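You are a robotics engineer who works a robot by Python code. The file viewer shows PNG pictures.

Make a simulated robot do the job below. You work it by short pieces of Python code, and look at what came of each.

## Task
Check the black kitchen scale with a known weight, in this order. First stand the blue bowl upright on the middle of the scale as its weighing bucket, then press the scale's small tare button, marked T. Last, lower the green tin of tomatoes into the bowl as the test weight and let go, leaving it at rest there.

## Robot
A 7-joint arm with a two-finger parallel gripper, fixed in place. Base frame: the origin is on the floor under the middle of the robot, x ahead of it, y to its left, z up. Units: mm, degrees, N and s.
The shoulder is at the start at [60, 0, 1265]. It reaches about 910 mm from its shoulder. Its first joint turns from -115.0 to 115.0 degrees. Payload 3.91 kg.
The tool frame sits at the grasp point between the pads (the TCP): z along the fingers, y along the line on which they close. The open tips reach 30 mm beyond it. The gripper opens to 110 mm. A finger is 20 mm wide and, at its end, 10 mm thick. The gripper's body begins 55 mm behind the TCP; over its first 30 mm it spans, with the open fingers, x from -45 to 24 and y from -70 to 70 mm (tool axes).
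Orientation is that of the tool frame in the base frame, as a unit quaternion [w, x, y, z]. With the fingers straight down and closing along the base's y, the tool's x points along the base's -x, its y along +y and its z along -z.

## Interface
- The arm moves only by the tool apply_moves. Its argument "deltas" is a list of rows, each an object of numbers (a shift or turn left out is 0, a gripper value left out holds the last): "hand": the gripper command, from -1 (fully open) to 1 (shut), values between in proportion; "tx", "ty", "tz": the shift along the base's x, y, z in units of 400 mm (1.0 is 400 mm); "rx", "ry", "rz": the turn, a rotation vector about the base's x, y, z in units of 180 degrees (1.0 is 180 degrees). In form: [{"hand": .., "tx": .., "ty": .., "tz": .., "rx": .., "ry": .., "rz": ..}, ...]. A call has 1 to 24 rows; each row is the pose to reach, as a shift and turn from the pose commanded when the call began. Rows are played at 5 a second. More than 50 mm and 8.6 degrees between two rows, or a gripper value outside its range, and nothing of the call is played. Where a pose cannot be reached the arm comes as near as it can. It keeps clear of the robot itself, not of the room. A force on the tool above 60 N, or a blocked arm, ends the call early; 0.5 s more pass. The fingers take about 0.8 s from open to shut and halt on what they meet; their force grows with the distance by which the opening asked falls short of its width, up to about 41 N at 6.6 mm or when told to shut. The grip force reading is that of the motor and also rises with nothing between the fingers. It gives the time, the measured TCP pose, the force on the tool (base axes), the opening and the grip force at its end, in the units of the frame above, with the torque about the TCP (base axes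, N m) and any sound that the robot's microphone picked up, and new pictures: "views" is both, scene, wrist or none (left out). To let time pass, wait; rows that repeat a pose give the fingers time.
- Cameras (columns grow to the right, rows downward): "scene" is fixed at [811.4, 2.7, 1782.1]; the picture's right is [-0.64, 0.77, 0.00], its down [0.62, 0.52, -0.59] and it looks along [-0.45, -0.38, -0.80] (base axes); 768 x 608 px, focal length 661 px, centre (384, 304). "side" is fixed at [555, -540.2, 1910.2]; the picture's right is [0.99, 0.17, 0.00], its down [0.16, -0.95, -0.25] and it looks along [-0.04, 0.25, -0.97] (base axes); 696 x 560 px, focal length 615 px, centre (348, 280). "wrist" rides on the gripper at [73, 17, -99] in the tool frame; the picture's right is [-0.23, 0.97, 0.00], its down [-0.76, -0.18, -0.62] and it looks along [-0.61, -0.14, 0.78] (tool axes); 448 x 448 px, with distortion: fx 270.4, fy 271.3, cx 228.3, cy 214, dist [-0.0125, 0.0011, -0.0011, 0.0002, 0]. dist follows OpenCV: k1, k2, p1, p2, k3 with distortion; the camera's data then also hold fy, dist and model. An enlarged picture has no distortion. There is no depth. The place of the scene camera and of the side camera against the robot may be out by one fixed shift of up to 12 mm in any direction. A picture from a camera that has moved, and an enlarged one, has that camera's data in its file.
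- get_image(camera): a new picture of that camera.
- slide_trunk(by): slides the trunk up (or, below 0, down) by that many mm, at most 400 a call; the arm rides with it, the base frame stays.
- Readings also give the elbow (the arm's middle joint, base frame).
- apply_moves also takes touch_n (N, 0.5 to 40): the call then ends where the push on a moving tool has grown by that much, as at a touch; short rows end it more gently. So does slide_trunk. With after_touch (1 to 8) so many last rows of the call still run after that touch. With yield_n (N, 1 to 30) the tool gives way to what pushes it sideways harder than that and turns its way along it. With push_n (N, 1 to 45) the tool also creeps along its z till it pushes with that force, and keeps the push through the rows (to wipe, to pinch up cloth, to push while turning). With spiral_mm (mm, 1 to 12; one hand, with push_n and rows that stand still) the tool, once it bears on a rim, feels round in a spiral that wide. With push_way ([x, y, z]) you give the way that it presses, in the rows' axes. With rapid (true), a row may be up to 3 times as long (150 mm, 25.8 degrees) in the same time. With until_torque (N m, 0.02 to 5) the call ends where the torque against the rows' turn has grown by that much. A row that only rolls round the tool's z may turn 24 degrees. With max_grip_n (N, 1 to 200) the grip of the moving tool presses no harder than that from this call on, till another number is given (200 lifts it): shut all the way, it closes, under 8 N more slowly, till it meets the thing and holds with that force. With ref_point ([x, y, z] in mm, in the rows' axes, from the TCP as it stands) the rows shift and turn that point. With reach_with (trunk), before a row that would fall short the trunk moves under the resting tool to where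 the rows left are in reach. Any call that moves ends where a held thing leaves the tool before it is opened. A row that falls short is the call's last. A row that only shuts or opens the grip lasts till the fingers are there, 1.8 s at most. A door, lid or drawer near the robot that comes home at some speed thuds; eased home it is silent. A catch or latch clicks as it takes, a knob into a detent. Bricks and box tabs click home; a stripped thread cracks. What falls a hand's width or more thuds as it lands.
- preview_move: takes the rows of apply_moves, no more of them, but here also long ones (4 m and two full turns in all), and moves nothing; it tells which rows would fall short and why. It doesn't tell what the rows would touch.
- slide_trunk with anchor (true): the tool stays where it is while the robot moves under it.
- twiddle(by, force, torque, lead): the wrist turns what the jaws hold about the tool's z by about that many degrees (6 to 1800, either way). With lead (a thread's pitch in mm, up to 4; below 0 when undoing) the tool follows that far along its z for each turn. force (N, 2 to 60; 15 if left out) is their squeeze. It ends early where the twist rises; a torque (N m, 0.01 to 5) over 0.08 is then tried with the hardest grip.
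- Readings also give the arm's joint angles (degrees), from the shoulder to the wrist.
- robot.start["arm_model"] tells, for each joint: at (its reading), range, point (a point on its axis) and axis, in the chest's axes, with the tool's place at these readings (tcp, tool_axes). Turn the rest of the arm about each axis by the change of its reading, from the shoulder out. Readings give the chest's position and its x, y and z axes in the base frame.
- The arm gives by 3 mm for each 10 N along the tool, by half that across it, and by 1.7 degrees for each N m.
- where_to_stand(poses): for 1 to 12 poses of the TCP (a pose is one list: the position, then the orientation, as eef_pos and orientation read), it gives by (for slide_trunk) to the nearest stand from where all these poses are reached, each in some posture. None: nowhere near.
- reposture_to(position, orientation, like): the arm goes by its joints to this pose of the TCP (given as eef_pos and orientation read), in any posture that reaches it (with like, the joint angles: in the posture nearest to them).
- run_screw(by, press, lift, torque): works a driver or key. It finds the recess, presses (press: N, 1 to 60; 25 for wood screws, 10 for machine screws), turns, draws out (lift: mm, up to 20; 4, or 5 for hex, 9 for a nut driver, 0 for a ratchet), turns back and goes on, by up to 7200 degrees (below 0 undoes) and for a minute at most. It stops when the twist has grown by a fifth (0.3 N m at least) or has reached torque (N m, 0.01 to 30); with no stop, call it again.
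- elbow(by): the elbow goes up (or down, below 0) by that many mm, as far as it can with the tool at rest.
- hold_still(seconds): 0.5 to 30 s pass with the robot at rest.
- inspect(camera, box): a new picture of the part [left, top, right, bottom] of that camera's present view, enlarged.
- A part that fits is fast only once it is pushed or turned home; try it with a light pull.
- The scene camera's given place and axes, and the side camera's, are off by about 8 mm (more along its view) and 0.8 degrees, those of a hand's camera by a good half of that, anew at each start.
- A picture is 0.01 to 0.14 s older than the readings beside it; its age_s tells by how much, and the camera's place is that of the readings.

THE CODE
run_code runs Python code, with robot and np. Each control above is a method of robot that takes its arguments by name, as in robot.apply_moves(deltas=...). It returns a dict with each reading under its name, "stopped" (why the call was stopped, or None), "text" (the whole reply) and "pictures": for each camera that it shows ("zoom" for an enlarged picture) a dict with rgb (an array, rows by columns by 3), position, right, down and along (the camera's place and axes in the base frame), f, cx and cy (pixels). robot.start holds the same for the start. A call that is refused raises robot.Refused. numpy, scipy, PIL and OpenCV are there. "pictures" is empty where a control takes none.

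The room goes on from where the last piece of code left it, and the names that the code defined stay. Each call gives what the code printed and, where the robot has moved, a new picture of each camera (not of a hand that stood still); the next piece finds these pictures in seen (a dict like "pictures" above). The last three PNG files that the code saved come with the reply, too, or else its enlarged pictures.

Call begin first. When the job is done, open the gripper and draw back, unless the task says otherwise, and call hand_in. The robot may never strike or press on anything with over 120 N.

Request:
begin()

```text
The code runs in /workdir/runs/start0.
clock: 0.0
eef_pos: [235.8, -486.0, 1294.0]
orientation: [0.0, 0.0, 1.0, 0.0]
wrist_force: [0.6, 0.3, -0.5]
ft_torque: [0.01, 0.03, -0.03]
finger_gap: 110.2
grasp_force: 0.0
joint angles: [65.4, 28.3, -7.0, 85.4, 3.6, 66.5, -73.0]
elbow: [145.5, -197.9, 1589.2]
trunk travel left (down, up): [-850.0, 140.0]
chest position: [-0.4, -0.6, 1265.5]
chest axes: [[1.0, -0.0001, -0.0001], [0.0001, 1.0, 0.0001], [0.0001, -0.0001, 1.0]]
at 0 s; pictures: scene, wrist, side
```

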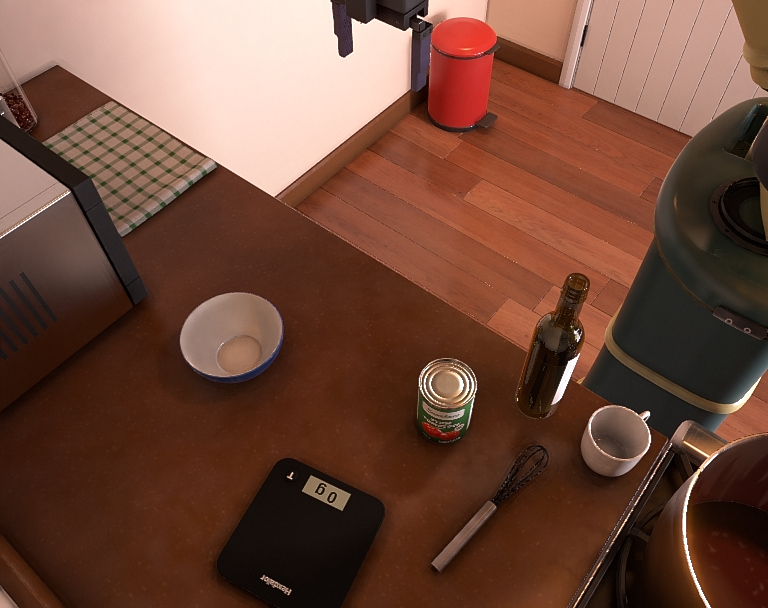

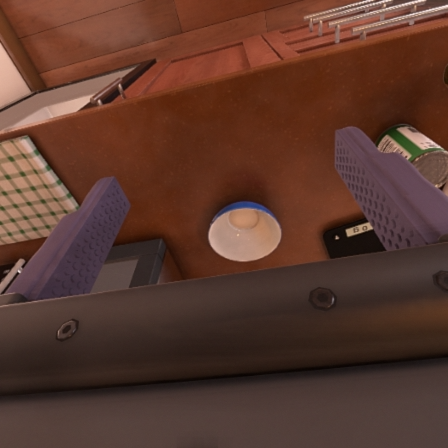

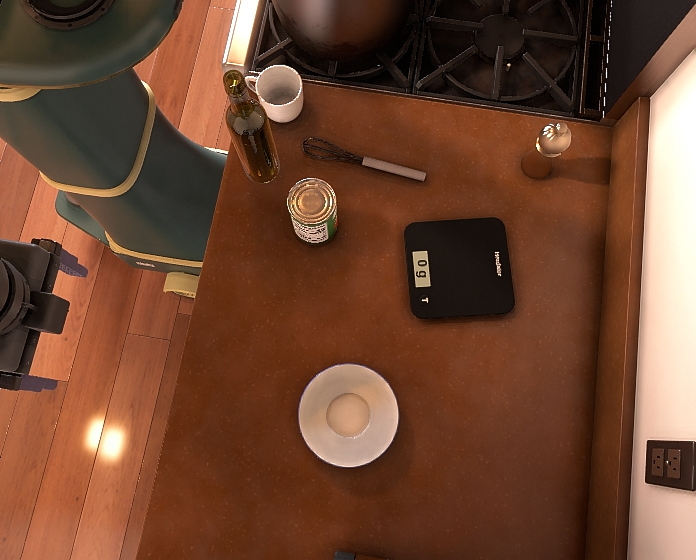

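```python
import numpy as np, cv2
from PIL import Image
s=robot.start
print(s.keys())
for k,v in s.items():
    if k not in('pictures','text'): print(k,v)
for k,p in s['pictures'].items():
    print(k,{a:b for a,b in p.items() if a!='rgb'})
z1=robot.inspect(camera='scene',box=[200,440,400,608])
z2=robot.inspect(camera='side',box=[385,195,535,335])
z3=robot.inspect(camera='scene',box=[160,270,310,400])
print(z1['text'])
print({a:b for a,b in z1['pictures']['zoom'].items() if a!='rgb'})
```

```text
dict_keys(['stopped', 'text', 'clock', 'eef_pos', 'orientation', 'wrist_force', 'ft_torque', 'finger_gap', 'grasp_force', 'joint angles', 'elbow', 'trunk travel left (down, up)', 'chest position', 'chest axes', 'pictures', 'arm_model'])
stopped None
clock 0.0
eef_pos [235.8, -486.0, 1294.0]
orientation [0.0, 0.0, 1.0, 0.0]
wrist_force [0.6, 0.3, -0.5]
ft_torque [0.01, 0.03, -0.03]
finger_gap 110.2
grasp_force 0.0
joint angles [65.4, 28.3, -7.0, 85.4, 3.6, 66.5, -73.0]
elbow [145.5, -197.9, 1589.2]
trunk travel left (down, up) [-850.0, 140.0]
chest position [-0.4, -0.6, 1265.5]
chest axes [[1.0, -0.0001, -0.0001], [0.0001, 1.0, 0.0001], [0.0001, -0.0001, 1.0]]
arm_model {'at': [65.39, 28.34, -6.99, 85.39, 3.63, 66.48, -73.01], 'range': [[-112.0, 112.0], [-18.0, 155.0], [-147.0, 147.0], [2.0, 147.0], [-164.0, 164.0], [-115.0, 115.0], [-172.0, 172.0]], 'point': [[59.9, 0.1, -99.8], [59.9, 0.1, 0.2], [82.9, -50.2, 102.8], [146.1, -199.3, 324.5], [179.5, -300.3, 319.1], [236.3, -486.0, 234.6], [236.3, -486.0, 164.6]], 'axis': [[0.0001, -0.0001, -1.0], [0.9092, 0.4164, 0.0001], [0.1976, -0.4316, 0.8802], [0.947, 0.3159, -0.0577], [0.2682, -0.8769, -0.3988], [0.9563, 0.2923, 0.0004], [0.0005, -0.0001, -1.0]], 'slides': [False, False, False, False, False, False, False], 'tcp': [236.4,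 -486.1, 29.6], 'tool_axes': [[-1.0, -0.0001, -0.0005], [-0.0001, 1.0, -0.0001], [0.0005, -0.0001, -1.0]]}
scene {'position': array([ 811.4,    2.7, 1782.1]), 'right': array([-0.6435,  0.7654,  0.    ]), 'down': array([ 0.6158,  0.5177, -0.594 ]), 'along': array([-0.4547, -0.3823, -0.8045]), 'f': 661.1, 'cx': 384.0, 'cy': 304.0, 'age_s': 0.096}
wrist {'position': array([ 165. , -469.2, 1392.1]), 'right': array([ 2.262e-01,  9.741e-01, -2.000e-04]), 'down': array([ 0.7609, -0.1766,  0.6244]), 'along': array([ 0.6082, -0.1414, -0.7811]), 'f': 270.4, 'cx': 228.3, 'cy': 214.0, 'fy': 271.3, 'dist': array([-0.0125,  0.0011, -0.0011,  0.0002,  0.    ]), 'model': 'radial', 'age_s': 0.092}
side {'position': array([ 555. , -540.2, 1910.2]), 'right': array([0.9858, 0.1681, 0.    ]), 'down': array([ 0.1627, -0.9543, -0.2506]), 'along': array([-0.0421,  0.2471, -0.9681]), 'f': 615.4, 'cx': 348.0, 'cy': 280.0, 'age_s': 0.077}
3.62 times; it has an f, cx and cy of its own
{'position': array([ 811.4,    2.7, 1782.1]), 'right': array([-0.6435,  0.7654,  0.    ]), 'down': array([ 0.6158,  0.5177, -0.594 ]), 'along': array([-0.4547, -0.3823, -0.8045]), 'f': 2392.6, 'cx': 688.0, 'cy': -492.2, 'age_s': 0.096}
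at 0 s; pictures: 002_zoom.png, 003_zoom.png, 004_zoom.png
```

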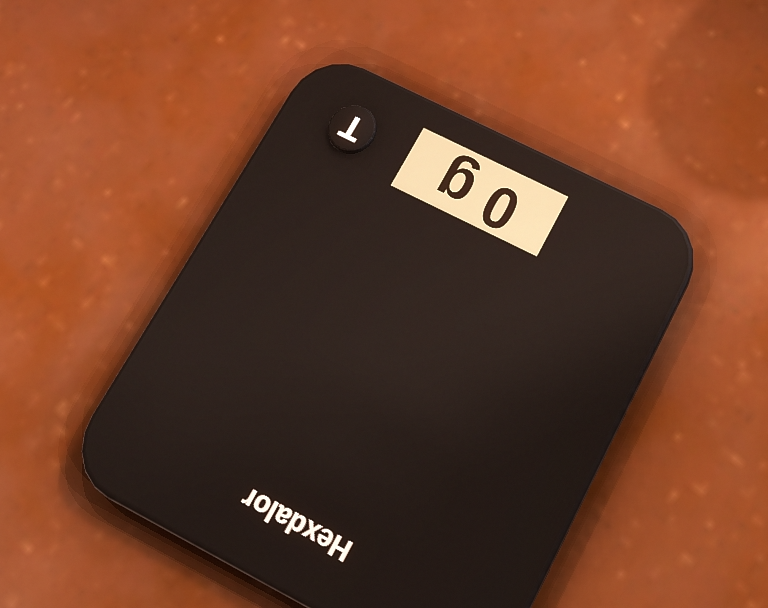

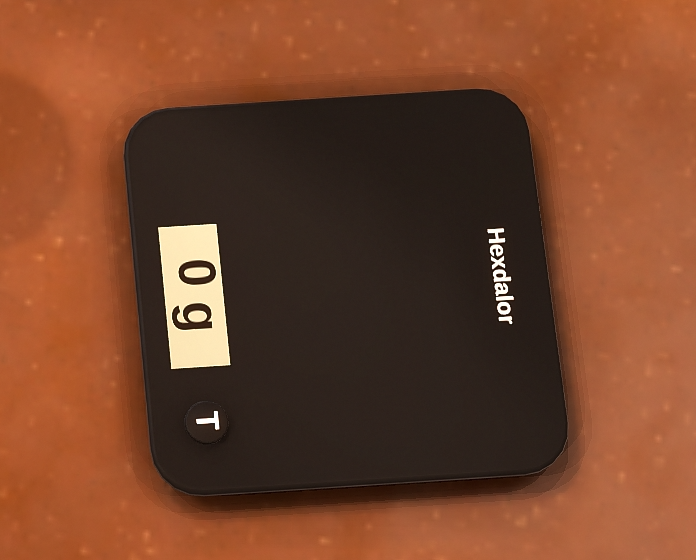

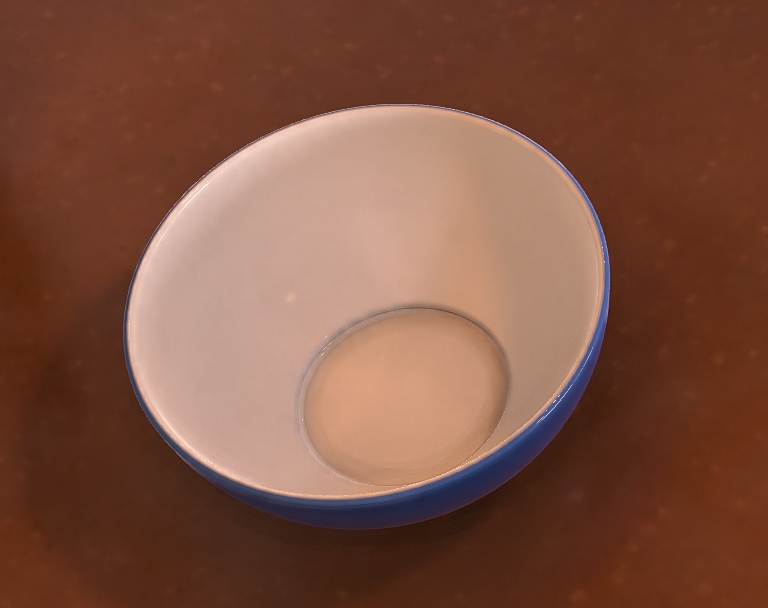

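```python
from scipy.spatial.transform import Rotation as Rot
from scipy.optimize import least_squares
def ray(p,u,v):
    if 'dist' in p and p.get('dist') is not None:
        K=np.array([[p['f'],0,p['cx']],[0,p.get('fy',p['f']),p['cy']],[0,0,1.]])
        x,y=cv2.undistortPoints(np.array([[[u,v]]],float),K,np.array(p['dist'],float))[0,0]
    else:
        x=(u-p['cx'])/p['f'];y=(v-p['cy'])/p.get('fy',p['f'])
    d=np.array(p['right'])*x+np.array(p['down'])*y+np.array(p['along'])
    return np.array(p['position'],float),d/np.linalg.norm(d)
def proj(p,X):
    X=np.atleast_2d(X)-np.array(p['position'])
    c=np.stack([X@p['right'],X@p['down'],X@p['along']],1)
    if 'dist' in p and p.get('dist') is not None:
        K=np.array([[p['f'],0,p['cx']],[0,p.get('fy',p['f']),p['cy']],[0,0,1.]])
        return cv2.projectPoints(c,np.zeros(3),np.zeros(3),K,np.array(p['dist'],float))[0][:,0]
    return np.stack([c[:,0]/c[:,2]*p['f']+p['cx'],c[:,1]/c[:,2]*p.get('fy',p['f'])+p['cy']],1)
def tri(*obs):
    A=np.zeros((3,3));b=np.zeros(3);rs=[]
    for p,u,v in obs:
        o,d=ray(p,u,v);M=np.eye(3)-np.outer(d,d);A+=M;b+=M@o;rs.append((o,M))
    X=np.linalg.solve(A,b)
    return X.round(1),[round(float(np.linalg.norm(M@(X-o))),1) for o,M in rs]
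def onz(p,u,v,z):
    o,d=ray(p,u,v);return (o+d*(z-o[2])/d[2]).round(1)
Z1=z1['pictures']['zoom'];Z2=z2['pictures']['zoom'];Z3=z3['pictures']['zoom']
print('T',tri((Z1,351,129),(Z2,207,421)))
print('disp',tri((Z1,423,128),(Z2,171,368)),tri((Z1,568,197),(Z2,158,227)),tri((Z1,538,256),(Z2,217,224)),tri((Z1,391,185),(Z2,230,365)))
print('H',tri((Z1,349,550),(Z2,495,232)))
Z4=robot.inspect(camera='side',box=[280,350,420,480])['pictures']['zoom']
Z5=robot.inspect(camera='side',box=[260,165,370,260])['pictures']['zoom']
Z6=robot.inspect(camera='scene',box=[390,345,510,455])['pictures']['zoom']
```

```text
T (array([ 637.1, -306.6,  951.7]), [2.8, 2.8])
disp (array([ 619.9, -287.2,  950.9]), [2.9, 2.9]) (array([ 605.9, -229.7,  952.3]), [3.3, 3.3]) (array([ 628.9, -224. ,  951.9]), [3.9, 3.9]) (array([ 642.8, -281.6,  950.2]), [3.2, 3.2])
H (array([ 740.8, -207.2,  948.8]), [4.5, 4.5])
at 0 s; pictures: 005_zoom.png, 006_zoom.png, 007_zoom.png
```

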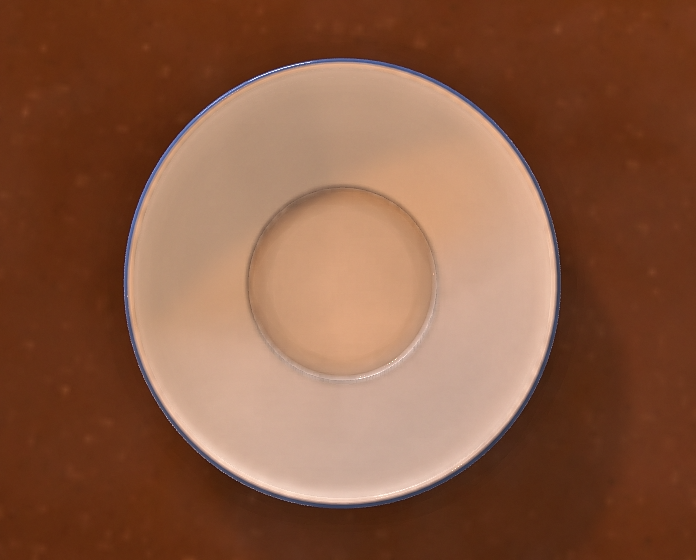

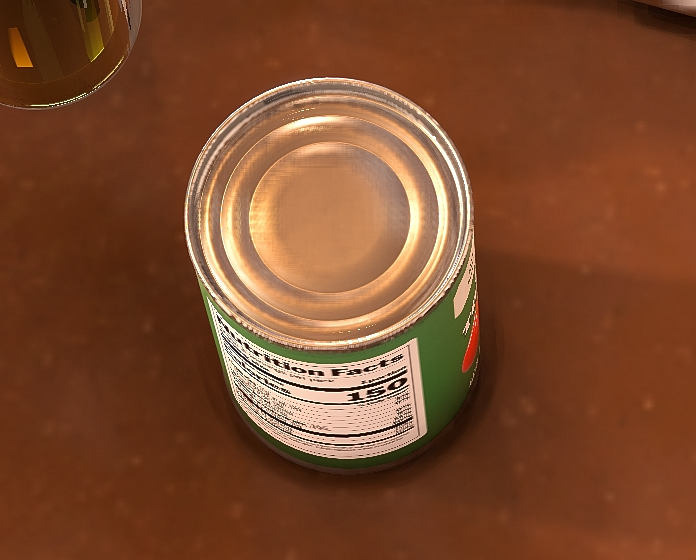

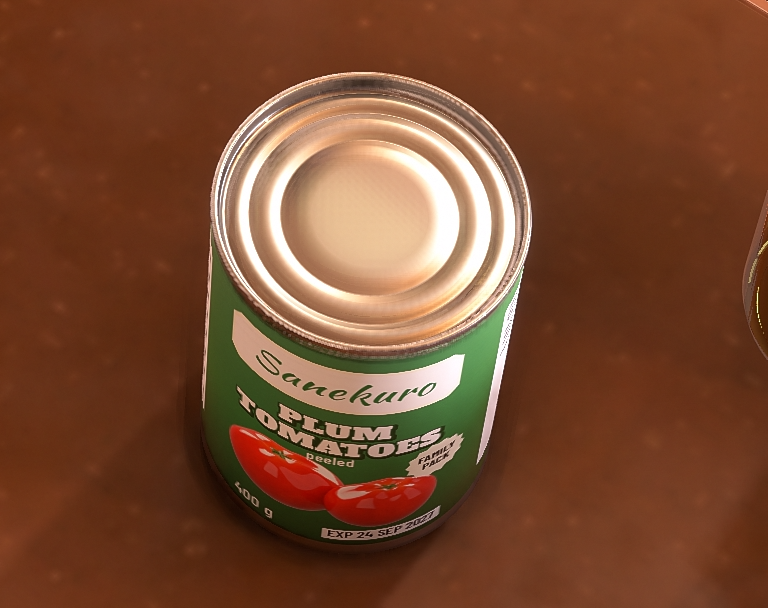

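```python
def fitcircle(obs,x0,fixz=None):
    def res(x):
        z=x[2] if fixz is None else fixz
        r=[]
        for p,pts in obs:
            for u,v in pts:
                o,d=ray(p,u,v);P=o+d*(z-o[2])/d[2]
                r.append(np.hypot(P[0]-x[0],P[1]-x[1])-x[3])
        return r
    r=least_squares(res,x0)
    return r.x.round(1),np.round(r.fun,1)
rim3=[(124,335),(400,104),(609,275),(320,501),(200,180),(560,168),(170,448),(540,420)]
rim4=[(124,290),(345,58),(561,285),(345,508),(188,127),(500,130),(180,435),(500,440)]
print('rim',fitcircle([(Z3,rim3),(Z4,rim4)],[520,-500,1000,75]))
b3=[(303,410),(415,307),(509,380),(390,486),(335,340)]
b4=[(248,285),(343,186),(437,283),(343,379)]
print('bottom',fitcircle([(Z3,b3),(Z4,b4)],[520,-500,950,35]))
t5=[(185,210),(330,77),(473,215),(330,352)]
t6=[(211,210),(372,72),(532,215),(375,358)]
print('tin',fitcircle([(Z5,t5),(Z6,t6)],[450,-200,1050,37]))
for nm,P,pts in [('s',Z3,rim3),('side',Z4,rim4)]:
    for z in (990,1000,1010): print(nm,z,fitcircle([(P,pts)],[520,-500,1000,75],fixz=z)[0])
for q in [(128,100),(520,85),(572,470),(158,497)]: print(onz(Z2,*q,950))
S0=robot.start['pictures']
print('bottle top',tri((S0['scene'],577,281),(S0['side'],233,77)))
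```

```text
rim (array([ 548.8, -505.4,  996.3,   73.5]), array([-1.9,  0.7,  1.8, -1.6, -1.4,  0.6, -0.5,  0.2, -1.1,  0. ,  1.4,
        1.2, -1.7,  0.2,  0.2,  1.9]))
bottom (array([ 548. , -503.7,  939.2,   33.5]), array([-2.5,  1.3,  1.2, -0.6, -0.9, -1.5, -1. ,  2.3,  1.7]))
tin (array([ 440.7, -206.3, 1044.5,   37.3]), array([-2.7, -1.5,  1.7,  2.1, -2.9,  1.6,  2.3, -0.5]))
s 990 [ 545.4 -508.8 1037.8   73.8]
s 1000 [ 548.8 -502.3 1000.    72.9]
s 1010 [ 552.1 -495.9 1000.    72. ]
side 990 [ 550.2 -505.9 1000.    74.3]
side 1000 [ 550.3 -506.2 1000.    73.5]
side 1010 [ 550.3 -506.6 1000.    72.6]
[ 588.9 -178.3  950. ]
[ 748.  -144.5  950. ]
[ 785.5 -302.8  950. ]
[ 624.9 -341.3  950. ]
bottle top (array([ 335.2, -124.9, 1218.4]), [1.1, 1.1])
at 0 s; pictures: none, as the robot has not moved
```

```python
print('mw foot',onz(S0['scene'],146,296,940),'mw top',tri((S0['scene'],88,178),(S0['side'],336,552)))
print('counter edge',onz(S0['scene'],280,200,933),onz(S0['scene'],560,370,933))
def q2R(q): return Rot.from_quat([q[1],q[2],q[3],q[0]])
def R2q(R):
    q=R.as_quat();return [q[3],q[0],q[1],q[2]]
R0=q2R([0,0,1,0])
state={'p':np.array(s['eef_pos'],float),'R':q2R(s['orientation']),'last':s}
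def show(r):
    print({k:r.get(k) for k in ('clock','stopped','eef_pos','orientation','wrist_force','ft_torque','finger_gap','grasp_force','joint angles','elbow')})
    for l in r['text'].split('\n'):
        if any(w in l.lower() for w in ('sound','short','thud','click','heard','beep','microphone')): print('  >>',l)
def mkrows(p,R,step=40,astep=7,hand=None,n=None,p0=None,Rs=None):
    p0=state['p'] if p0 is None else p0; Rs=state['R'] if Rs is None else Rs
    d=np.array(p,float)-p0; rv=(R*Rs.inv()).as_rotvec(degrees=True)
    if n is None: n=int(max(1,np.ceil(np.linalg.norm(d)/step),np.ceil(np.linalg.norm(rv)/astep)))
    rows=[]
    for i in range(1,n+1):
        f=i/n
        row=dict(tx=d[0]*f/400,ty=d[1]*f/400,tz=d[2]*f/400,rx=rv[0]*f/180,ry=rv[1]*f/180,rz=rv[2]*f/180)
        row={k:float(v) for k,v in row.items()}
        if hand is not None: row['hand']=hand
        rows.append(row)
    return rows
def upd(r,p=None,R=None):
    state['last']=r
    mp=np.array(r['eef_pos'],float);mR=q2R(r['orientation'])
    if p is not None and r['stopped'] is None and np.linalg.norm(mp-p)<6 and (mR*R.inv()).magnitude()<np.radians(3):
        state['p']=np.array(p,float);state['R']=R
    else:
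        state['p']=mp;state['R']=mR
def go(p,R=None,step=40,astep=7,hand=None,views=None,quiet=False,hold=0,**kw):
    R=state['R'] if R is None else R
    p=np.array(p,float)
    rows=mkrows(p,R,step,astep,hand)
    if len(rows)+hold>24:
        f=0.5
        pm=state['p']+(p-state['p'])*f
        Rm=Rot.from_rotvec((R*state['R'].inv()).as_rotvec()*f)*state['R']
        r=go(pm,Rm,step,astep,hand,None,True,0,**kw)
        if r['stopped']: show(r); return r
        return go(p,R,step,astep,hand,views,quiet,hold,**kw)
    rows+= [dict(rows[-1]) for _ in range(hold)]
    if views: kw['views']=views
    r=robot.apply_moves(deltas=rows,**kw)
    upd(r,p,R)
    if not quiet or r['stopped']: show(r)
    return r
def pv(p,R=None):
    R=state['R'] if R is None else R
    print(robot.preview_move(deltas=mkrows(p,R,n=10))['text'])
def Rz(a): return Rot.from_euler('z',a,degrees=True)
def Rx(a): return Rot.from_euler('x',a,degrees=True)
def Ry(a): return Rot.from_euler('y',a,degrees=True)
pv([470,-480,1150])
r=go([470,-480,1150])
```

```text
mw foot [ 568.  -698.7  940. ] mw top (array([ 572. , -657.8, 1223.4]), [11.1, 11.1])
counter edge [ 273.6 -694.9  933. ] [ 256.5 -122.   933. ]
every row is in reach
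{'clock': 2.0, 'stopped': None, 'eef_pos': [470.9, -480.6, 1150.4], 'orientation': [0.0, 0.0, 1.0, 0.0], 'wrist_force': [-0.3, -0.2, -0.5], 'ft_torque': [0.0, 0.02, 0.0], 'finger_gap': 110.2, 'grasp_force': 0.0, 'joint angles': [47.2, 54.2, -4.8, 62.7, 4.3, 63.3, -51.9], 'elbow': [288.0, -248.7, 1461.7]}
at 2 s; pictures: scene, wrist, side
```

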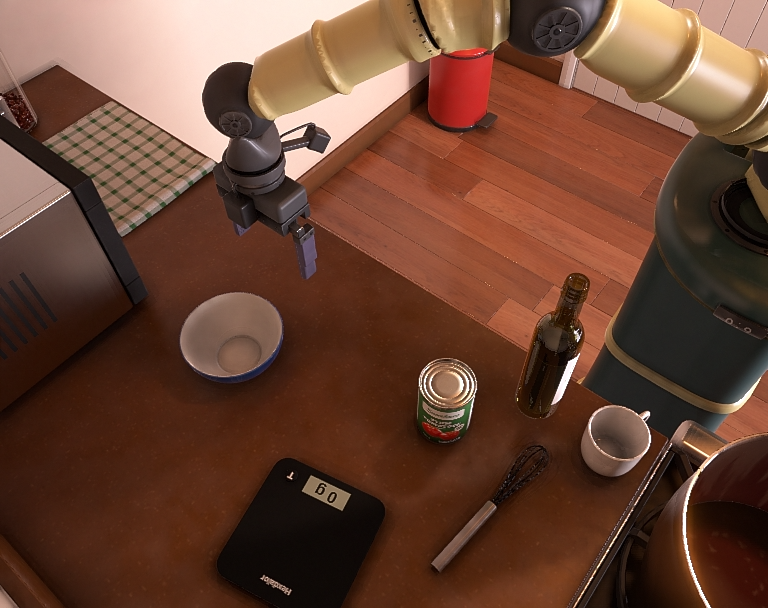

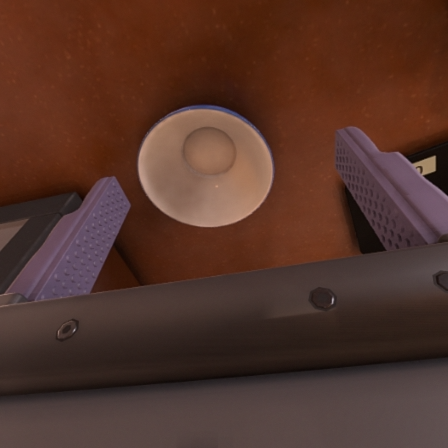

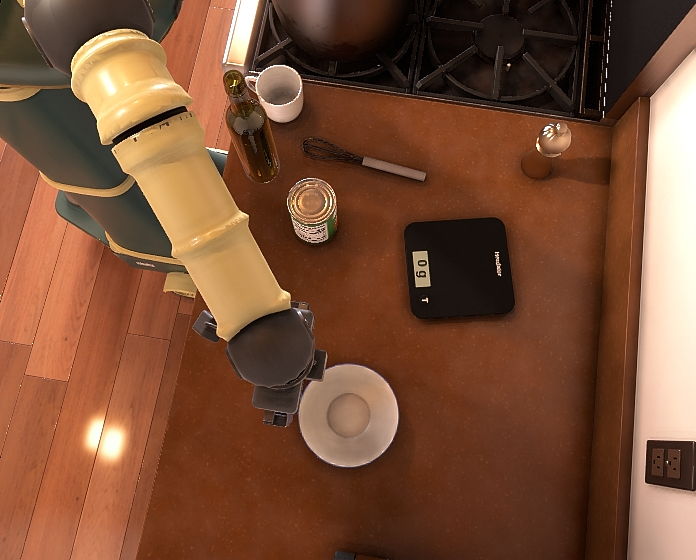

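```python
def zoomat(cam,X,half,pic=None):
    p=robot.get_image(camera=cam)['pictures'][cam]
    u,v=proj(p,X)[0]
    H,W=p['rgb'].shape[:2]
    hw=half; hh=half*H/W
    u=min(max(u,hw),W-hw);v=min(max(v,hh),H-hh)
    return robot.inspect(camera=cam,box=[int(u-hw),int(v-hh),int(u+hw),int(v+hh)])['pictures']['zoom']
def save(p,name): Image.fromarray(np.array(p['rgb'] if isinstance(p,dict) else p,dtype=np.uint8)).save(name)
B=np.array([549,-505,975.])
W1=zoomat('wrist',B,85)
r=go([400,-470,1040],R=Ry(-15)*R0)
W2=zoomat('wrist',B,100)
r=go([520,-490,1090],R=R0)
W3=zoomat('wrist',B,115)
for i,w in enumerate((W1,W2,W3)): save(w,f'w{i}.png'); print(w['rgb'].shape,w['position'],w['f'])
```

```text
{'clock': 3.3, 'stopped': None, 'eef_pos': [401.6, -469.2, 1040.8], 'orientation': [0.131, -0.001, 0.991, -0.003], 'wrist_force': [-1.3, 0.7, -0.4], 'ft_torque': [0.0, 0.01, -0.03], 'finger_gap': 110.2, 'grasp_force': 0.0, 'joint angles': [63.6, 53.7, 8.2, 90.1, 12.8, 29.0, -70.2], 'elbow': [213.8, -296.0, 1465.1]}
{'clock': 4.7, 'stopped': None, 'eef_pos': [521.8, -488.5, 1090.8], 'orientation': [-0.001, -0.001, 1.0, 0.001], 'wrist_force': [0.7, -0.1, -0.6], 'ft_torque': [0.03, 0.01, -0.01], 'finger_gap': 110.2, 'grasp_force': 0.1, 'joint angles': [44.9, 66.9, -5.0, 46.3, 5.0, 67.0, -49.0], 'elbow': [321.8, -262.7, 1381.8]}
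(448, 448, 3) [ 399.3 -462.1 1248.8] 710.6
(448, 448, 3) [ 304.8 -450.9 1115.4] 602.2
(448, 448, 3) [ 448.5 -473.  1187.6] 523.8
at 5 s; pictures: scene, wrist, side, w0.png, w1.png, w2.png
```

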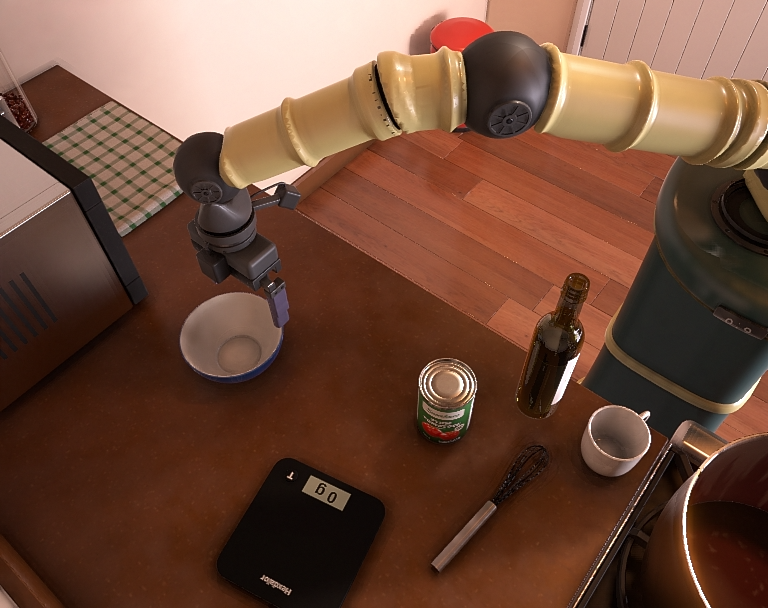

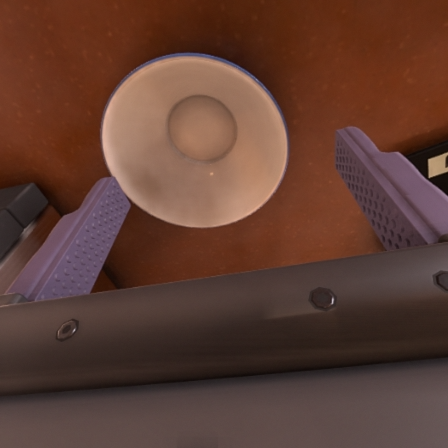

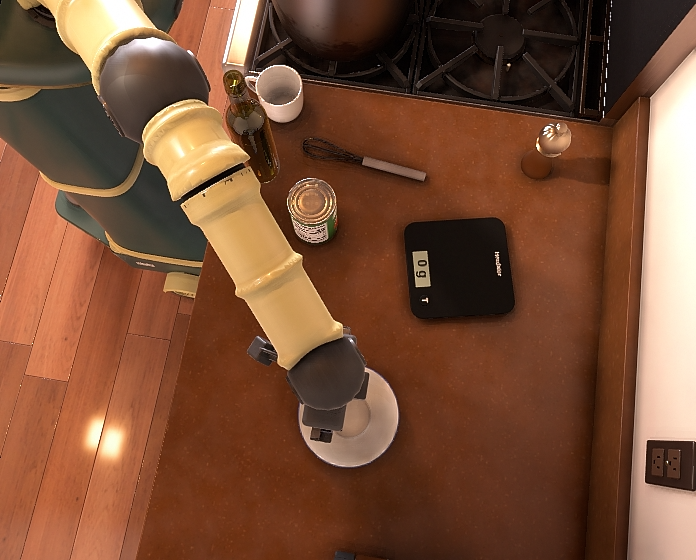

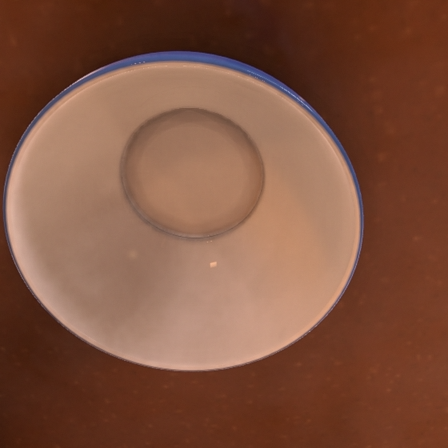

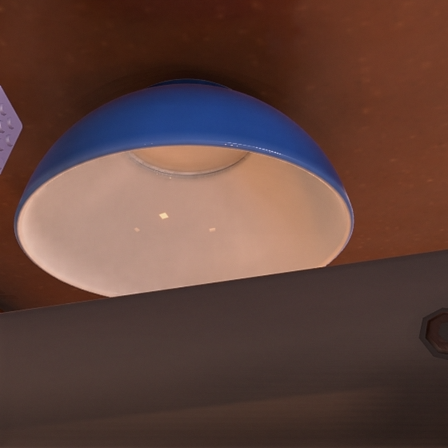

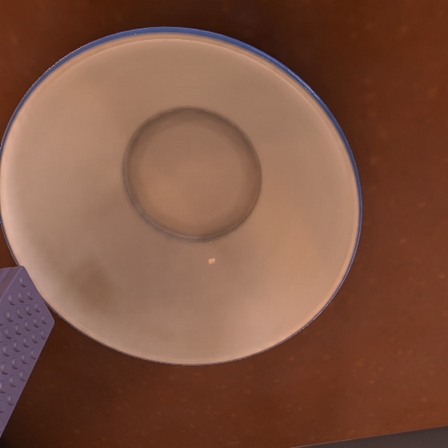

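```python
r1=[(7,205),(165,61),(361,220),(200,370),(60,98),(300,105),(60,320),(320,320)]
r2=[(17,225),(200,145),(351,222),(60,168),(300,166),(60,277),(335,257)]
r3=[(2,180),(165,32),(359,205),(190,364),(60,66),(300,85),(100,342),(320,310)]
print(fitcircle([(W1,r1),(W2,r2),(W3,r3)],[549,-505,996,73]))
print(fitcircle([(W1,r1),(W3,r3)],[549,-505,996,73]))
print(fitcircle([(W1,r1),(W2,r2)],[549,-505,996,73]))
b1=[(121,172),(190,107),(265,175),(197,238)];b2=[(190,175),(135,160),(245,157)];b3_=[(123,172),(190,106),(261,175),(197,240)]
print(fitcircle([(W1,b1),(W2,b2),(W3,b3_)],[549,-505,940,33]))
for w in (W1,W2,W3): print({k:v for k,v in w.items() if k!='rgb'}, proj(w,B))
print({k:v for k,v in seen['wrist'].items() if k!='rgb'})
```

```text
(array([ 545.9, -522.3,  982.9,   75.2]), array([-0.4, -1.6,  0.2,  1.4, -0.9, -1.4,  0.7,  1. , -0. , -0.8,  0.5,
        1.5, -0.5, -1.5,  1. ,  0.4,  1.4, -0.1, -1.3,  1.6,  0.5, -0.1,
       -1.4]))
(array([ 539.7, -519.7,  994.9,   71.3]), array([ 0.2, -0.5,  0.8,  1.3,  0. , -0.4,  0.8,  1.2, -0.7,  0.5, -0.3,
       -1.4,  0.5, -0.1, -0.6, -1.3]))
(array([ 548. , -522.7,  981.6,   75.7]), array([-0. , -0.4,  0. , -0.2,  0.2, -0.5, -0.1, -0.1,  0.4, -0.9,  0.4,
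        1.7, -0.6, -0.9,  1.1]))
(array([ 545.8, -522.3,  922.5,   35.5]), array([-0.2, -2. ,  0.5,  1.3, -0.4, -0.6,  0.7,  1.2,  1.4, -0.6, -1.3]))
{'position': array([ 399.3, -462.1, 1248.8]), 'right': array([2.287e-01, 9.735e-01, 3.000e-04]), 'down': array([ 0.7613, -0.179 ,  0.6231]), 'along': array([ 0.6066, -0.1423, -0.7821]), 'f': 710.6, 'cx': 243.2, 'cy': 336.8, 'age_s': 0.066} [[225.81740778 224.9526174 ]]
{'position': array([ 304.8, -450.9, 1115.4]), 'right': array([0.2164, 0.9748, 0.0535]), 'down': array([ 0.5737, -0.1713,  0.8009]), 'along': array([ 0.7899, -0.1426, -0.5963]), 'f': 602.2, 'cx': 240.4, 'cy': 145.2, 'age_s': 0.071} [[224.72023887 223.39232469]]
{'position': array([ 448.5, -473. , 1187.6]), 'right': array([ 2.258e-01,  9.741e-01, -1.000e-04]), 'down': array([ 0.7625, -0.1766,  0.6225]), 'along': array([ 0.6064, -0.1406, -0.7826]), 'f': 523.8, 'cx': 244.1, 'cy': 338.4, 'age_s': 0.085} [[224.99147973 225.28801417]]
{'position': array([ 448.5, -473. , 1187.6]), 'right': array([ 2.258e-01,  9.741e-01, -1.000e-04]), 'down': array([ 0.7625, -0.1766,  0.6225]), 'along': array([ 0.6064, -0.1406, -0.7826]), 'f': 270.4, 'cx': 228.3, 'cy': 214.0, 'fy': 271.3, 'dist': array([-0.0125,  0.0011, -0.0011,  0.0002,  0.    ]), 'model': 'radial', 'age_s': 0.085}
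at 5 s; pictures: none, as the robot has not moved
```

```python
D=np.array([625,-270,940.])
V=[]
def look(p,R,X,half):
    r=go(p,R,hold=2)
    w=zoomat('wrist',X,half)
    w['tp']=np.array(r['eef_pos']);w['tR']=q2R(r['orientation'])
    return w
V.append(look([610,-280,1100],R0,D,75))
V.append(look([630,-280,1030],R0,D,100))
V.append(look([630,-280,1060],Rz(60)*R0,D,90))
V.append(look([630,-280,1060],Rz(120)*R0,D,90))
def montage(L,name,cols=2):
    ims=[np.array(w['rgb'] if isinstance(w,dict) else w,dtype=np.uint8) for w in L]
    while len(ims)%cols: ims.append(np.zeros_like(ims[0]))
    save(np.vstack([np.hstack(ims[i:i+cols]) for i in range(0,len(ims),cols)]),name)
montage(V,'m.png')
```

```text
{'clock': 6.6, 'stopped': None, 'eef_pos': [611.5, -278.6, 1100.4], 'orientation': [0.0, -0.001, 1.0, 0.0], 'wrist_force': [0.6, -0.6, -0.5], 'ft_torque': [-0.01, 0.0, -0.02], 'finger_gap': 110.2, 'grasp_force': 0.1, 'joint angles': [24.1, 55.6, -5.3, 69.5, 5.4, 55.1, -30.3], 'elbow': [370.5, -141.6, 1454.4]}
{'clock': 7.5, 'stopped': None, 'eef_pos': [630.5, -280.4, 1030.8], 'orientation': [0.0, -0.001, 1.0, 0.001], 'wrist_force': [0.1, 0.7, 0.4], 'ft_torque': [0.01, 0.02, -0.01], 'finger_gap': 110.2, 'grasp_force': 0.0, 'joint angles': [23.9, 64.8, -4.9, 63.2, 5.6, 52.3, -29.5], 'elbow': [397.4, -154.0, 1398.2]}
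{'clock': 9.7, 'stopped': None, 'eef_pos': [632.0, -279.9, 1060.7], 'orientation': [0.0, -0.501, 0.865, 0.001], 'wrist_force': [0.7, 0.9, -0.6], 'ft_torque': [0.0, -0.02, -0.01], 'finger_gap': 110.2, 'grasp_force': 0.1, 'joint angles': [30.3, 62.1, 8.8, 63.5, -9.6, 55.1, -80.7], 'elbow': [374.8, -175.0, 1416.5]}
{'clock': 12.1, 'stopped': None, 'eef_pos': [631.6, -279.9, 1060.9], 'orientation': [0.0, 0.866, -0.5, 0.0], 'wrist_force': [0.9, 0.2, 0.4], 'ft_torque': [-0.02, 0.01, 0.01], 'finger_gap': 110.2, 'grasp_force': 0.0, 'joint angles': [35.8, 63.4, 20.8, 63.7, -22.4, 56.7, -133.3], 'elbow': [361.1, -199.9, 1406.6]}
at 12 s; pictures: scene, wrist, side, m.png
```

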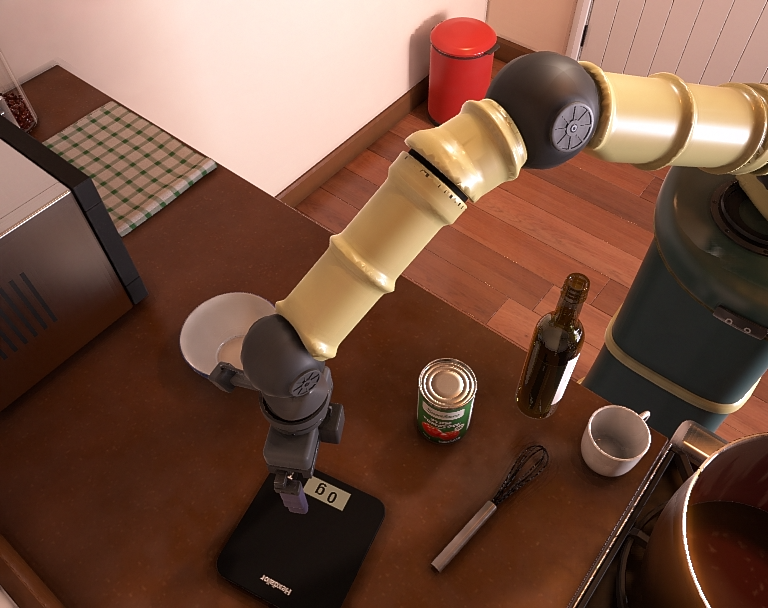

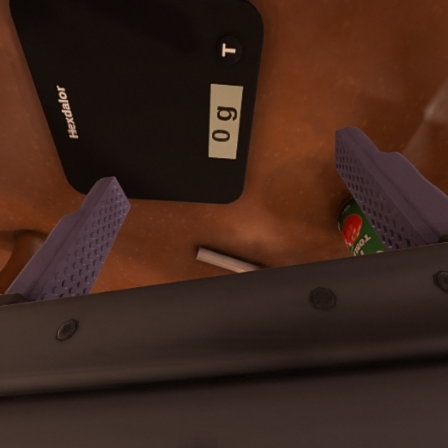

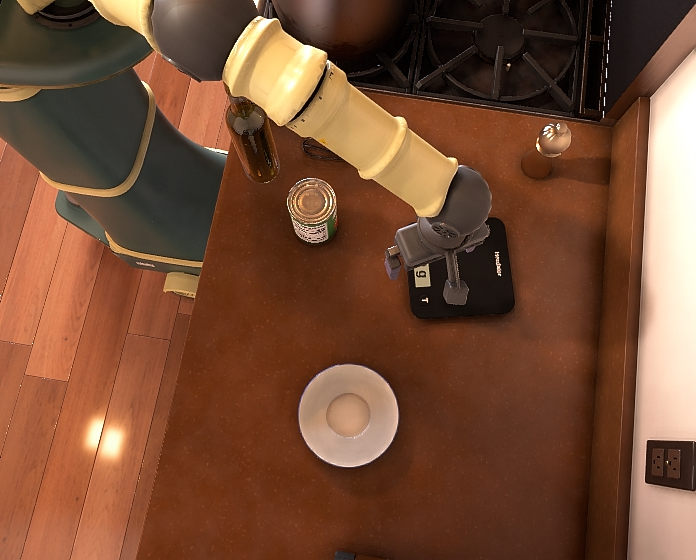

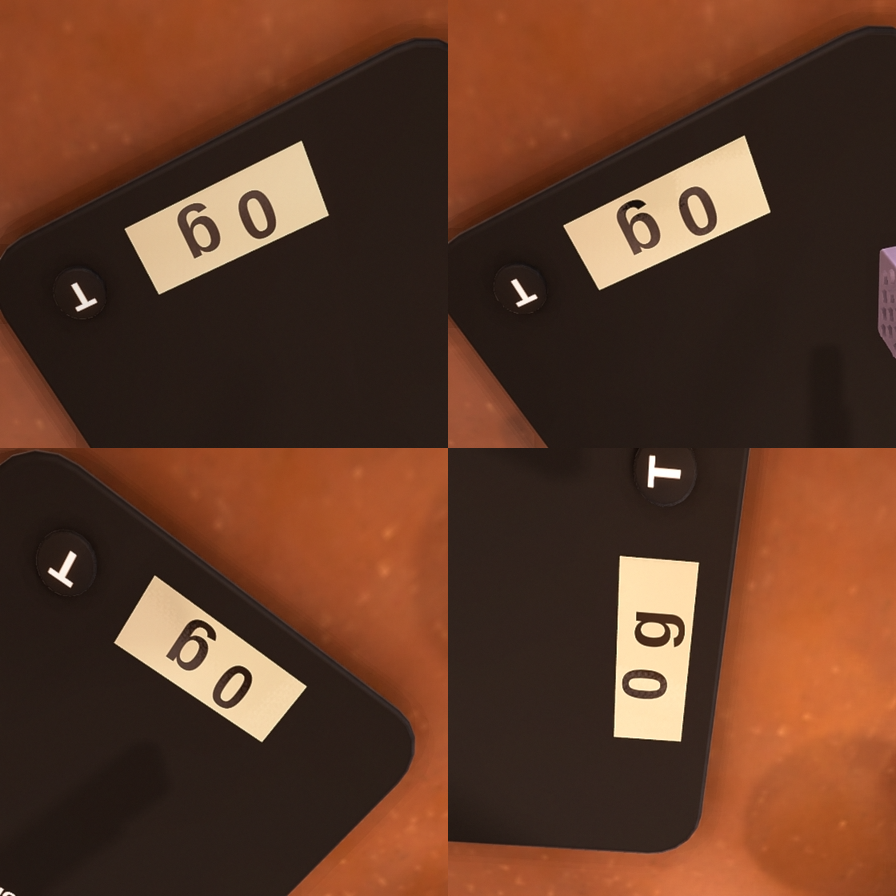

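```python
V.append(look([640,-290,1150],Rz(60)*R0,D,70))
V.append(look([630,-270,1070],Rz(-45)*R0,D,90))
V.append(look([600,-290,1020],Ry(-20)*Rz(15)*R0,D,105))
montage(V[4:],'m.png')
def refine_quad(p,guess):
    g=cv2.cvtColor(np.array(p['rgb'],dtype=np.uint8),cv2.COLOR_RGB2GRAY).astype(np.float32)
    from scipy.ndimage import map_coordinates
    guess=np.array(guess,float);lines=[]
    for i in range(4):
        a,b=guess[i],guess[(i+1)%4];t=(b-a)/np.linalg.norm(b-a);n=np.array([-t[1],t[0]])
        pts=[]
        for f in np.linspace(.1,.9,25):
            c=a+(b-a)*f;ss=np.linspace(-4,4,33)
            v=map_coordinates(g,[c[1]+n[1]*ss,c[0]+n[0]*ss],order=1)
            dv=np.abs(np.diff(v));dv=np.where(dv>0.3*dv.max(),dv,0);sm=(ss[1:]+ss[:-1])/2
            pts.append(c+n*(dv@sm)/dv.sum())
        l=cv2.fitLine(np.array(pts,np.float32),cv2.DIST_HUBER,0,.01,.01).ravel()
        lines.append(np.cross([l[2],l[3],1],[l[2]+l[0],l[3]+l[1],1]))
    out=[]
    for i in range(4):
        x=np.cross(lines[i-1],lines[i]);out.append(x[:2]/x[2])
    return np.array(out)
Q=[[(125,228),(302,141),(329,215),(159,294)],
   [(116,225),(297,136),(322,212),(151,290)],
   [(155,128),(307,238),(262,294),(115,194)],
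   [(251,114),(233,293),(166,289),(172,108)]]
Q=[refine_quad(V[i],Q[i]) for i in range(4)]
for k in range(4): print(tri(*[(V[i],*Q[i][k]) for i in range(4)]))
```

```text
{'clock': 14.4, 'stopped': None, 'eef_pos': [642.5, -289.6, 1149.8], 'orientation': [0.001, -0.498, 0.867, -0.001], 'wrist_force': [0.0, -0.6, 0.0], 'ft_torque': [0.0, 0.02, -0.02], 'finger_gap': 110.2, 'grasp_force': 0.0, 'joint angles': [30.3, 57.7, 9.2, 55.6, -8.4, 67.2, -82.0], 'elbow': [359.9, -171.4, 1442.7]}
{'clock': 18.1, 'stopped': None, 'eef_pos': [630.8, -269.9, 1069.9], 'orientation': [-0.002, 0.385, 0.923, -0.001], 'wrist_force': [-0.4, -0.4, -0.4], 'ft_torque': [-0.02, 0.03, 0.0], 'finger_gap': 110.2, 'grasp_force': 0.0, 'joint angles': [18.9, 61.0, -13.4, 64.9, 14.1, 55.8, 11.6], 'elbow': [397.3, -124.7, 1422.1]}
{'clock': 20.5, 'stopped': None, 'eef_pos': [601.1, -290.0, 1020.8], 'orientation': [0.17, -0.13, 0.977, -0.022], 'wrist_force': [0.3, 1.1, 0.5], 'ft_torque': [0.0, -0.02, -0.01], 'finger_gap': 110.2, 'grasp_force': 0.0, 'joint angles': [40.1, 57.5, 13.6, 88.5, -1.1, 18.2, -48.5], 'elbow': [332.9, -216.4, 1442.2]}
(array([ 624. , -304.4,  922.8]), [0.9, 2.9, 0.2, 3.4])
(array([ 610.2, -241.1,  922.1]), [1.0, 2.3, 0.2, 3.3])
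(array([ 635.7, -235.5,  922. ]), [1.3, 2.0, 0.2, 3.1])
(array([ 649.4, -298.8,  922.9]), [1.1, 2.6, 0.2, 3.4])
at 20 s; pictures: scene, wrist, side, m.png
```

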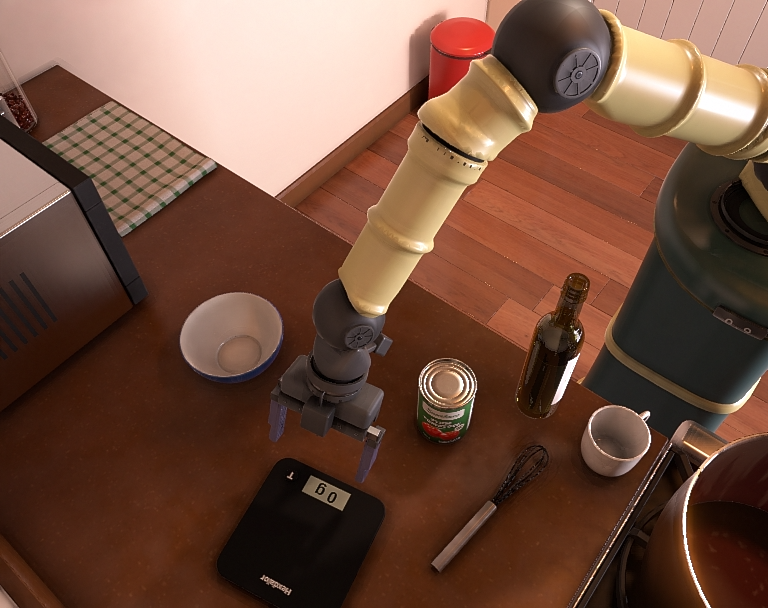

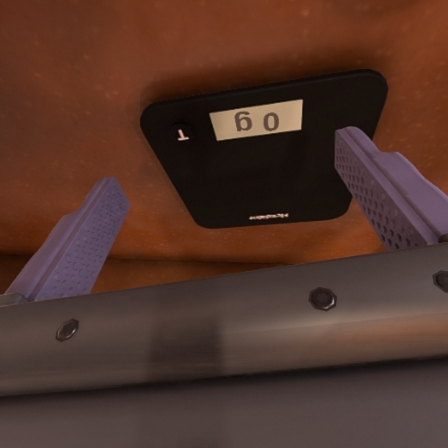

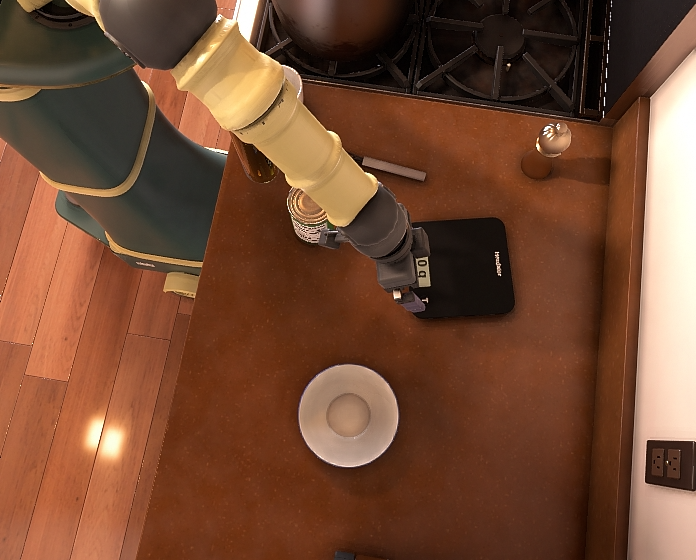

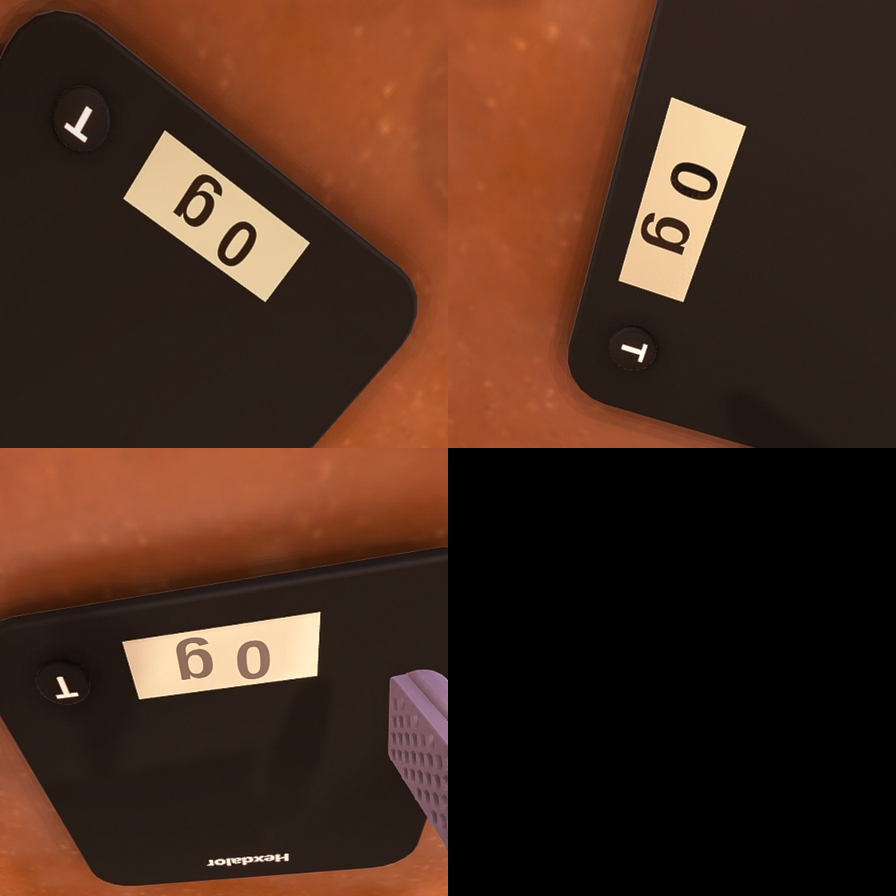

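```python
Q+= [refine_quad(V[4],[(164,131),(310,243),(266,302),(124,198)]),
     refine_quad(V[5],[(171,280),(223,97),(298,126),(236,301)]),
     refine_quad(V[6],[(122,194),(320,164),(318,228),(139,251)])]
QS1=refine_quad(Z1,[(423,128),(568,197),(538,256),(391,185)])
QS2=refine_quad(Z2,[(171,368),(158,227),(217,224),(230,365)])
def Tcent(p,u,v,rad=24):
    g=cv2.cvtColor(np.array(p['rgb'],dtype=np.uint8),cv2.COLOR_RGB2GRAY).astype(float)
    yy,xx=np.mgrid[:g.shape[0],:g.shape[1]]
    m=(np.hypot(xx-u,yy-v)<rad)&(g>130)
    return xx[m].mean(),yy[m].mean()
Tg=[(83,298),(76,294),(64,122),(214,23),(80,124),(186,351),(67,241)]
Tobs=[Tcent(V[i],*Tg[i]) for i in range(7)]
TS1=Tcent(Z1,351,129,20);TS2=Tcent(Z2,208,421,18)
def corr(p,x):
    A=np.stack([p['right'],p['down'],p['along']],1).astype(float)
    U,_,Vt=np.linalg.svd(A);A=U@Vt
    A2=A@Rot.from_rotvec(x[3:6],degrees=True).as_matrix()
    q=dict(p);q['position']=np.array(p['position'])+A@x[:3]
    q['right'],q['down'],q['along']=A2[:,0],A2[:,1],A2[:,2]
    return q
def rayres(p,u,v,X):
    o,d=ray(p,u,v);e=(X-o);e=e-d*(e@d);return e
def circres(p,pts,c):
    out=[]
    for u,v in pts:
        o,d=ray(p,u,v);P=o+d*(c[2]-o[2])/d[2];out.append(np.hypot(*(P[:2]-c[:2]))-c[3])
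    return out
def ba(x,verbose=False):
    xw,xs,xd=x[:6],x[6:12],x[12:18];P=x[18:33].reshape(5,3);rim=x[33:37];tin=x[37:41];bot=x[41:45]
    r=[]
    for i in range(7):
        c=corr(V[i],xw);e=[rayres(c,*Q[i][k],P[k]) for k in range(4)]+[rayres(c,*Tobs[i],P[4])]
        if verbose: print(i,np.round(np.mean(e,0),1),np.round(np.abs(e).max(),1))
        r+=list(np.ravel(e)/1.0)
    for Zp,xx,qq,tt in ((Z1,xs,QS1,TS1),(Z2,xd,QS2,TS2)):
        c=corr(Zp,xx);e=[rayres(c,*qq[k],P[k]) for k in range(4)]+[rayres(c,*tt,P[4])]
        if verbose: print('fix',np.round(np.mean(e,0),1),np.round(np.abs(e).max(),1))
        r+=list(np.ravel(e)/0.7)
    e=[]
    for p,xx,pts in ((W1,xw,r1),(W2,xw,r2),(W3,xw,r3),(Z3,xs,rim3),(Z4,xd,rim4)): 
        ee=circres(corr(p,xx),pts,rim);e+=ee
        if verbose: print('rim',np.round(ee,1))
    for p,xx,pts in ((W1,xw,b1),(W2,xw,b2),(W3,xw,b3_),(Z3,xs,b3),(Z4,xd,b4)): e+=circres(corr(p,xx),pts,bot)
    for p,xx,pts in ((Z6,xs,t6),(Z5,xd,t5)): e+=circres(corr(p,xx),pts,tin)
    r+=list(np.array(e)/1.5)
    r+=list(xw[:3]/3)+list(xw[3:]/.35)+list(xs[:3]/9)+list(xs[3:]/.6)+list(xd[:3]/9)+list(xd[3:]/.6)
    r+=list((P[:4,2]-P[:4,2].mean())/.2)
    return np.array(r)
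x0=np.r_[np.zeros(18),624,-304,925,610,-241,925,636,-235,925,649,-299,925,642,-324,927,546,-522,983,74,440,-220,1020,37,546,-522,922,35]
sol=least_squares(ba,x0);X=sol.x;ba(X,True)
sd=np.sqrt(np.diag(np.linalg.inv(sol.jac.T@sol.jac)))
np.set_printoptions(suppress=True,linewidth=150)
print('wrist',X[:6].round(2),sd[:6].round(2));print('scene',X[6:12].round(2));print('side',X[12:18].round(2))
print(X[18:33].reshape(5,3).round(1),sd[18:21].round(1));print('rim',X[33:37].round(1),'tin',X[37:41].round(1),'bot',X[41:45].round(1))
```

```text
0 [-0.6  0.1 -0.2] 0.8
1 [-0.3  1.4 -0.3] 1.6
2 [ 0.6 -0.   0.1] 0.7
3 [-0.6 -0.   0. ] 0.8
4 [ 0.5 -0.3  0. ] 0.6
5 [ 0.2 -0.4  0.1] 0.6
6 [ 0.3 -0.8  0.1] 1.2
fix [-0. -0.  0.] 0.3
fix [-0.  0.  0.] 0.2
rim [-0.2 -1.5  0.1  0.9 -0.8 -1.2  0.8  0.4]
rim [-0.6 -0.8  1.1  0.6  0.3 -1.4  1. ]
rim [-0.2  0.9 -0.1 -1.6  0.9  0.4 -0.3 -1.5]
rim [ 0.2  0.4  0.4 -1.2  0.3 -1.   0.9 -0.4]
rim [ 0.5  1.   0.   0.5  0.1 -0.2  0.8  0.4]
wrist [ 4.3   2.1   6.97  0.14 -0.3  -0.39] [0.81 1.35 1.59 0.18 0.2  0.22]
scene [-7.56  2.88  3.91 -0.15 -0.17  0.99]
side [-0.59  7.54 -0.57 -0.45 -0.09  0.19]
[[ 623.7 -300.7  933.9]
 [ 610.2 -241.9  933.9]
 [ 633.8 -236.5  933.9]
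 [ 647.3 -295.3  933.9]
 [ 642.  -320.2  936.2]] [0.4 0.4 1.5]
rim [ 550.3 -520.5  981.6   74.4] tin [ 441.7 -215.9 1024.5   37.8] bot [ 549.5 -520.2  922.9   34.5]
at 20 s; pictures: none, as the robot has not moved
```

```python
CAL={'wrist':X[:6].copy(),'scene':X[6:12].copy(),'side':X[12:18].copy()}
def t2b(pt,r=None):
    r=state['last'] if r is None else r
    return np.array(r['eef_pos'])+q2R(r['orientation']).apply(pt)
def draw(p,pts,col=(0,255,0),im=None,rad=2):
    im=np.array(p['rgb'],dtype=np.uint8).copy() if im is None else im
    for u,v in proj(p,np.array(pts,float)):
        if abs(u)<5000 and abs(v)<5000: cv2.circle(im,(int(round(u)),int(round(v))),rad,col,-1)
    return im
r=go([660,-270,1100],Rz(15)*R0,hold=2)
tips=[t2b([sx*10,sy*yy,30]) for sx in(-1,1) for sy in(-1,1) for yy in (55,65)]
L=[]
for box in ([70,155,160,245],[305,100,395,190]):
    w=robot.inspect(camera='wrist',box=box)['pictures']['zoom']
    im=draw(w,tips,(255,0,0));im=draw(corr(w,CAL['wrist']),tips,im=im);L.append(im)
WS=zoomat('wrist',[690,-255,934],125)
L.append(WS)
montage(L,'m.png')
```

```text
{'clock': 22.0, 'stopped': None, 'eef_pos': [659.6, -271.6, 1100.0], 'orientation': [0.0, -0.13, 0.992, 0.0], 'wrist_force': [0.5, 0.6, 0.0], 'ft_torque': [0.01, -0.02, 0.0], 'finger_gap': 110.2, 'grasp_force': 0.1, 'joint angles': [25.7, 62.6, 3.6, 53.7, -3.6, 63.6, -37.4], 'elbow': [386.6, -155.6, 1411.5]}
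at 22 s; pictures: scene, wrist, side, m.png
```

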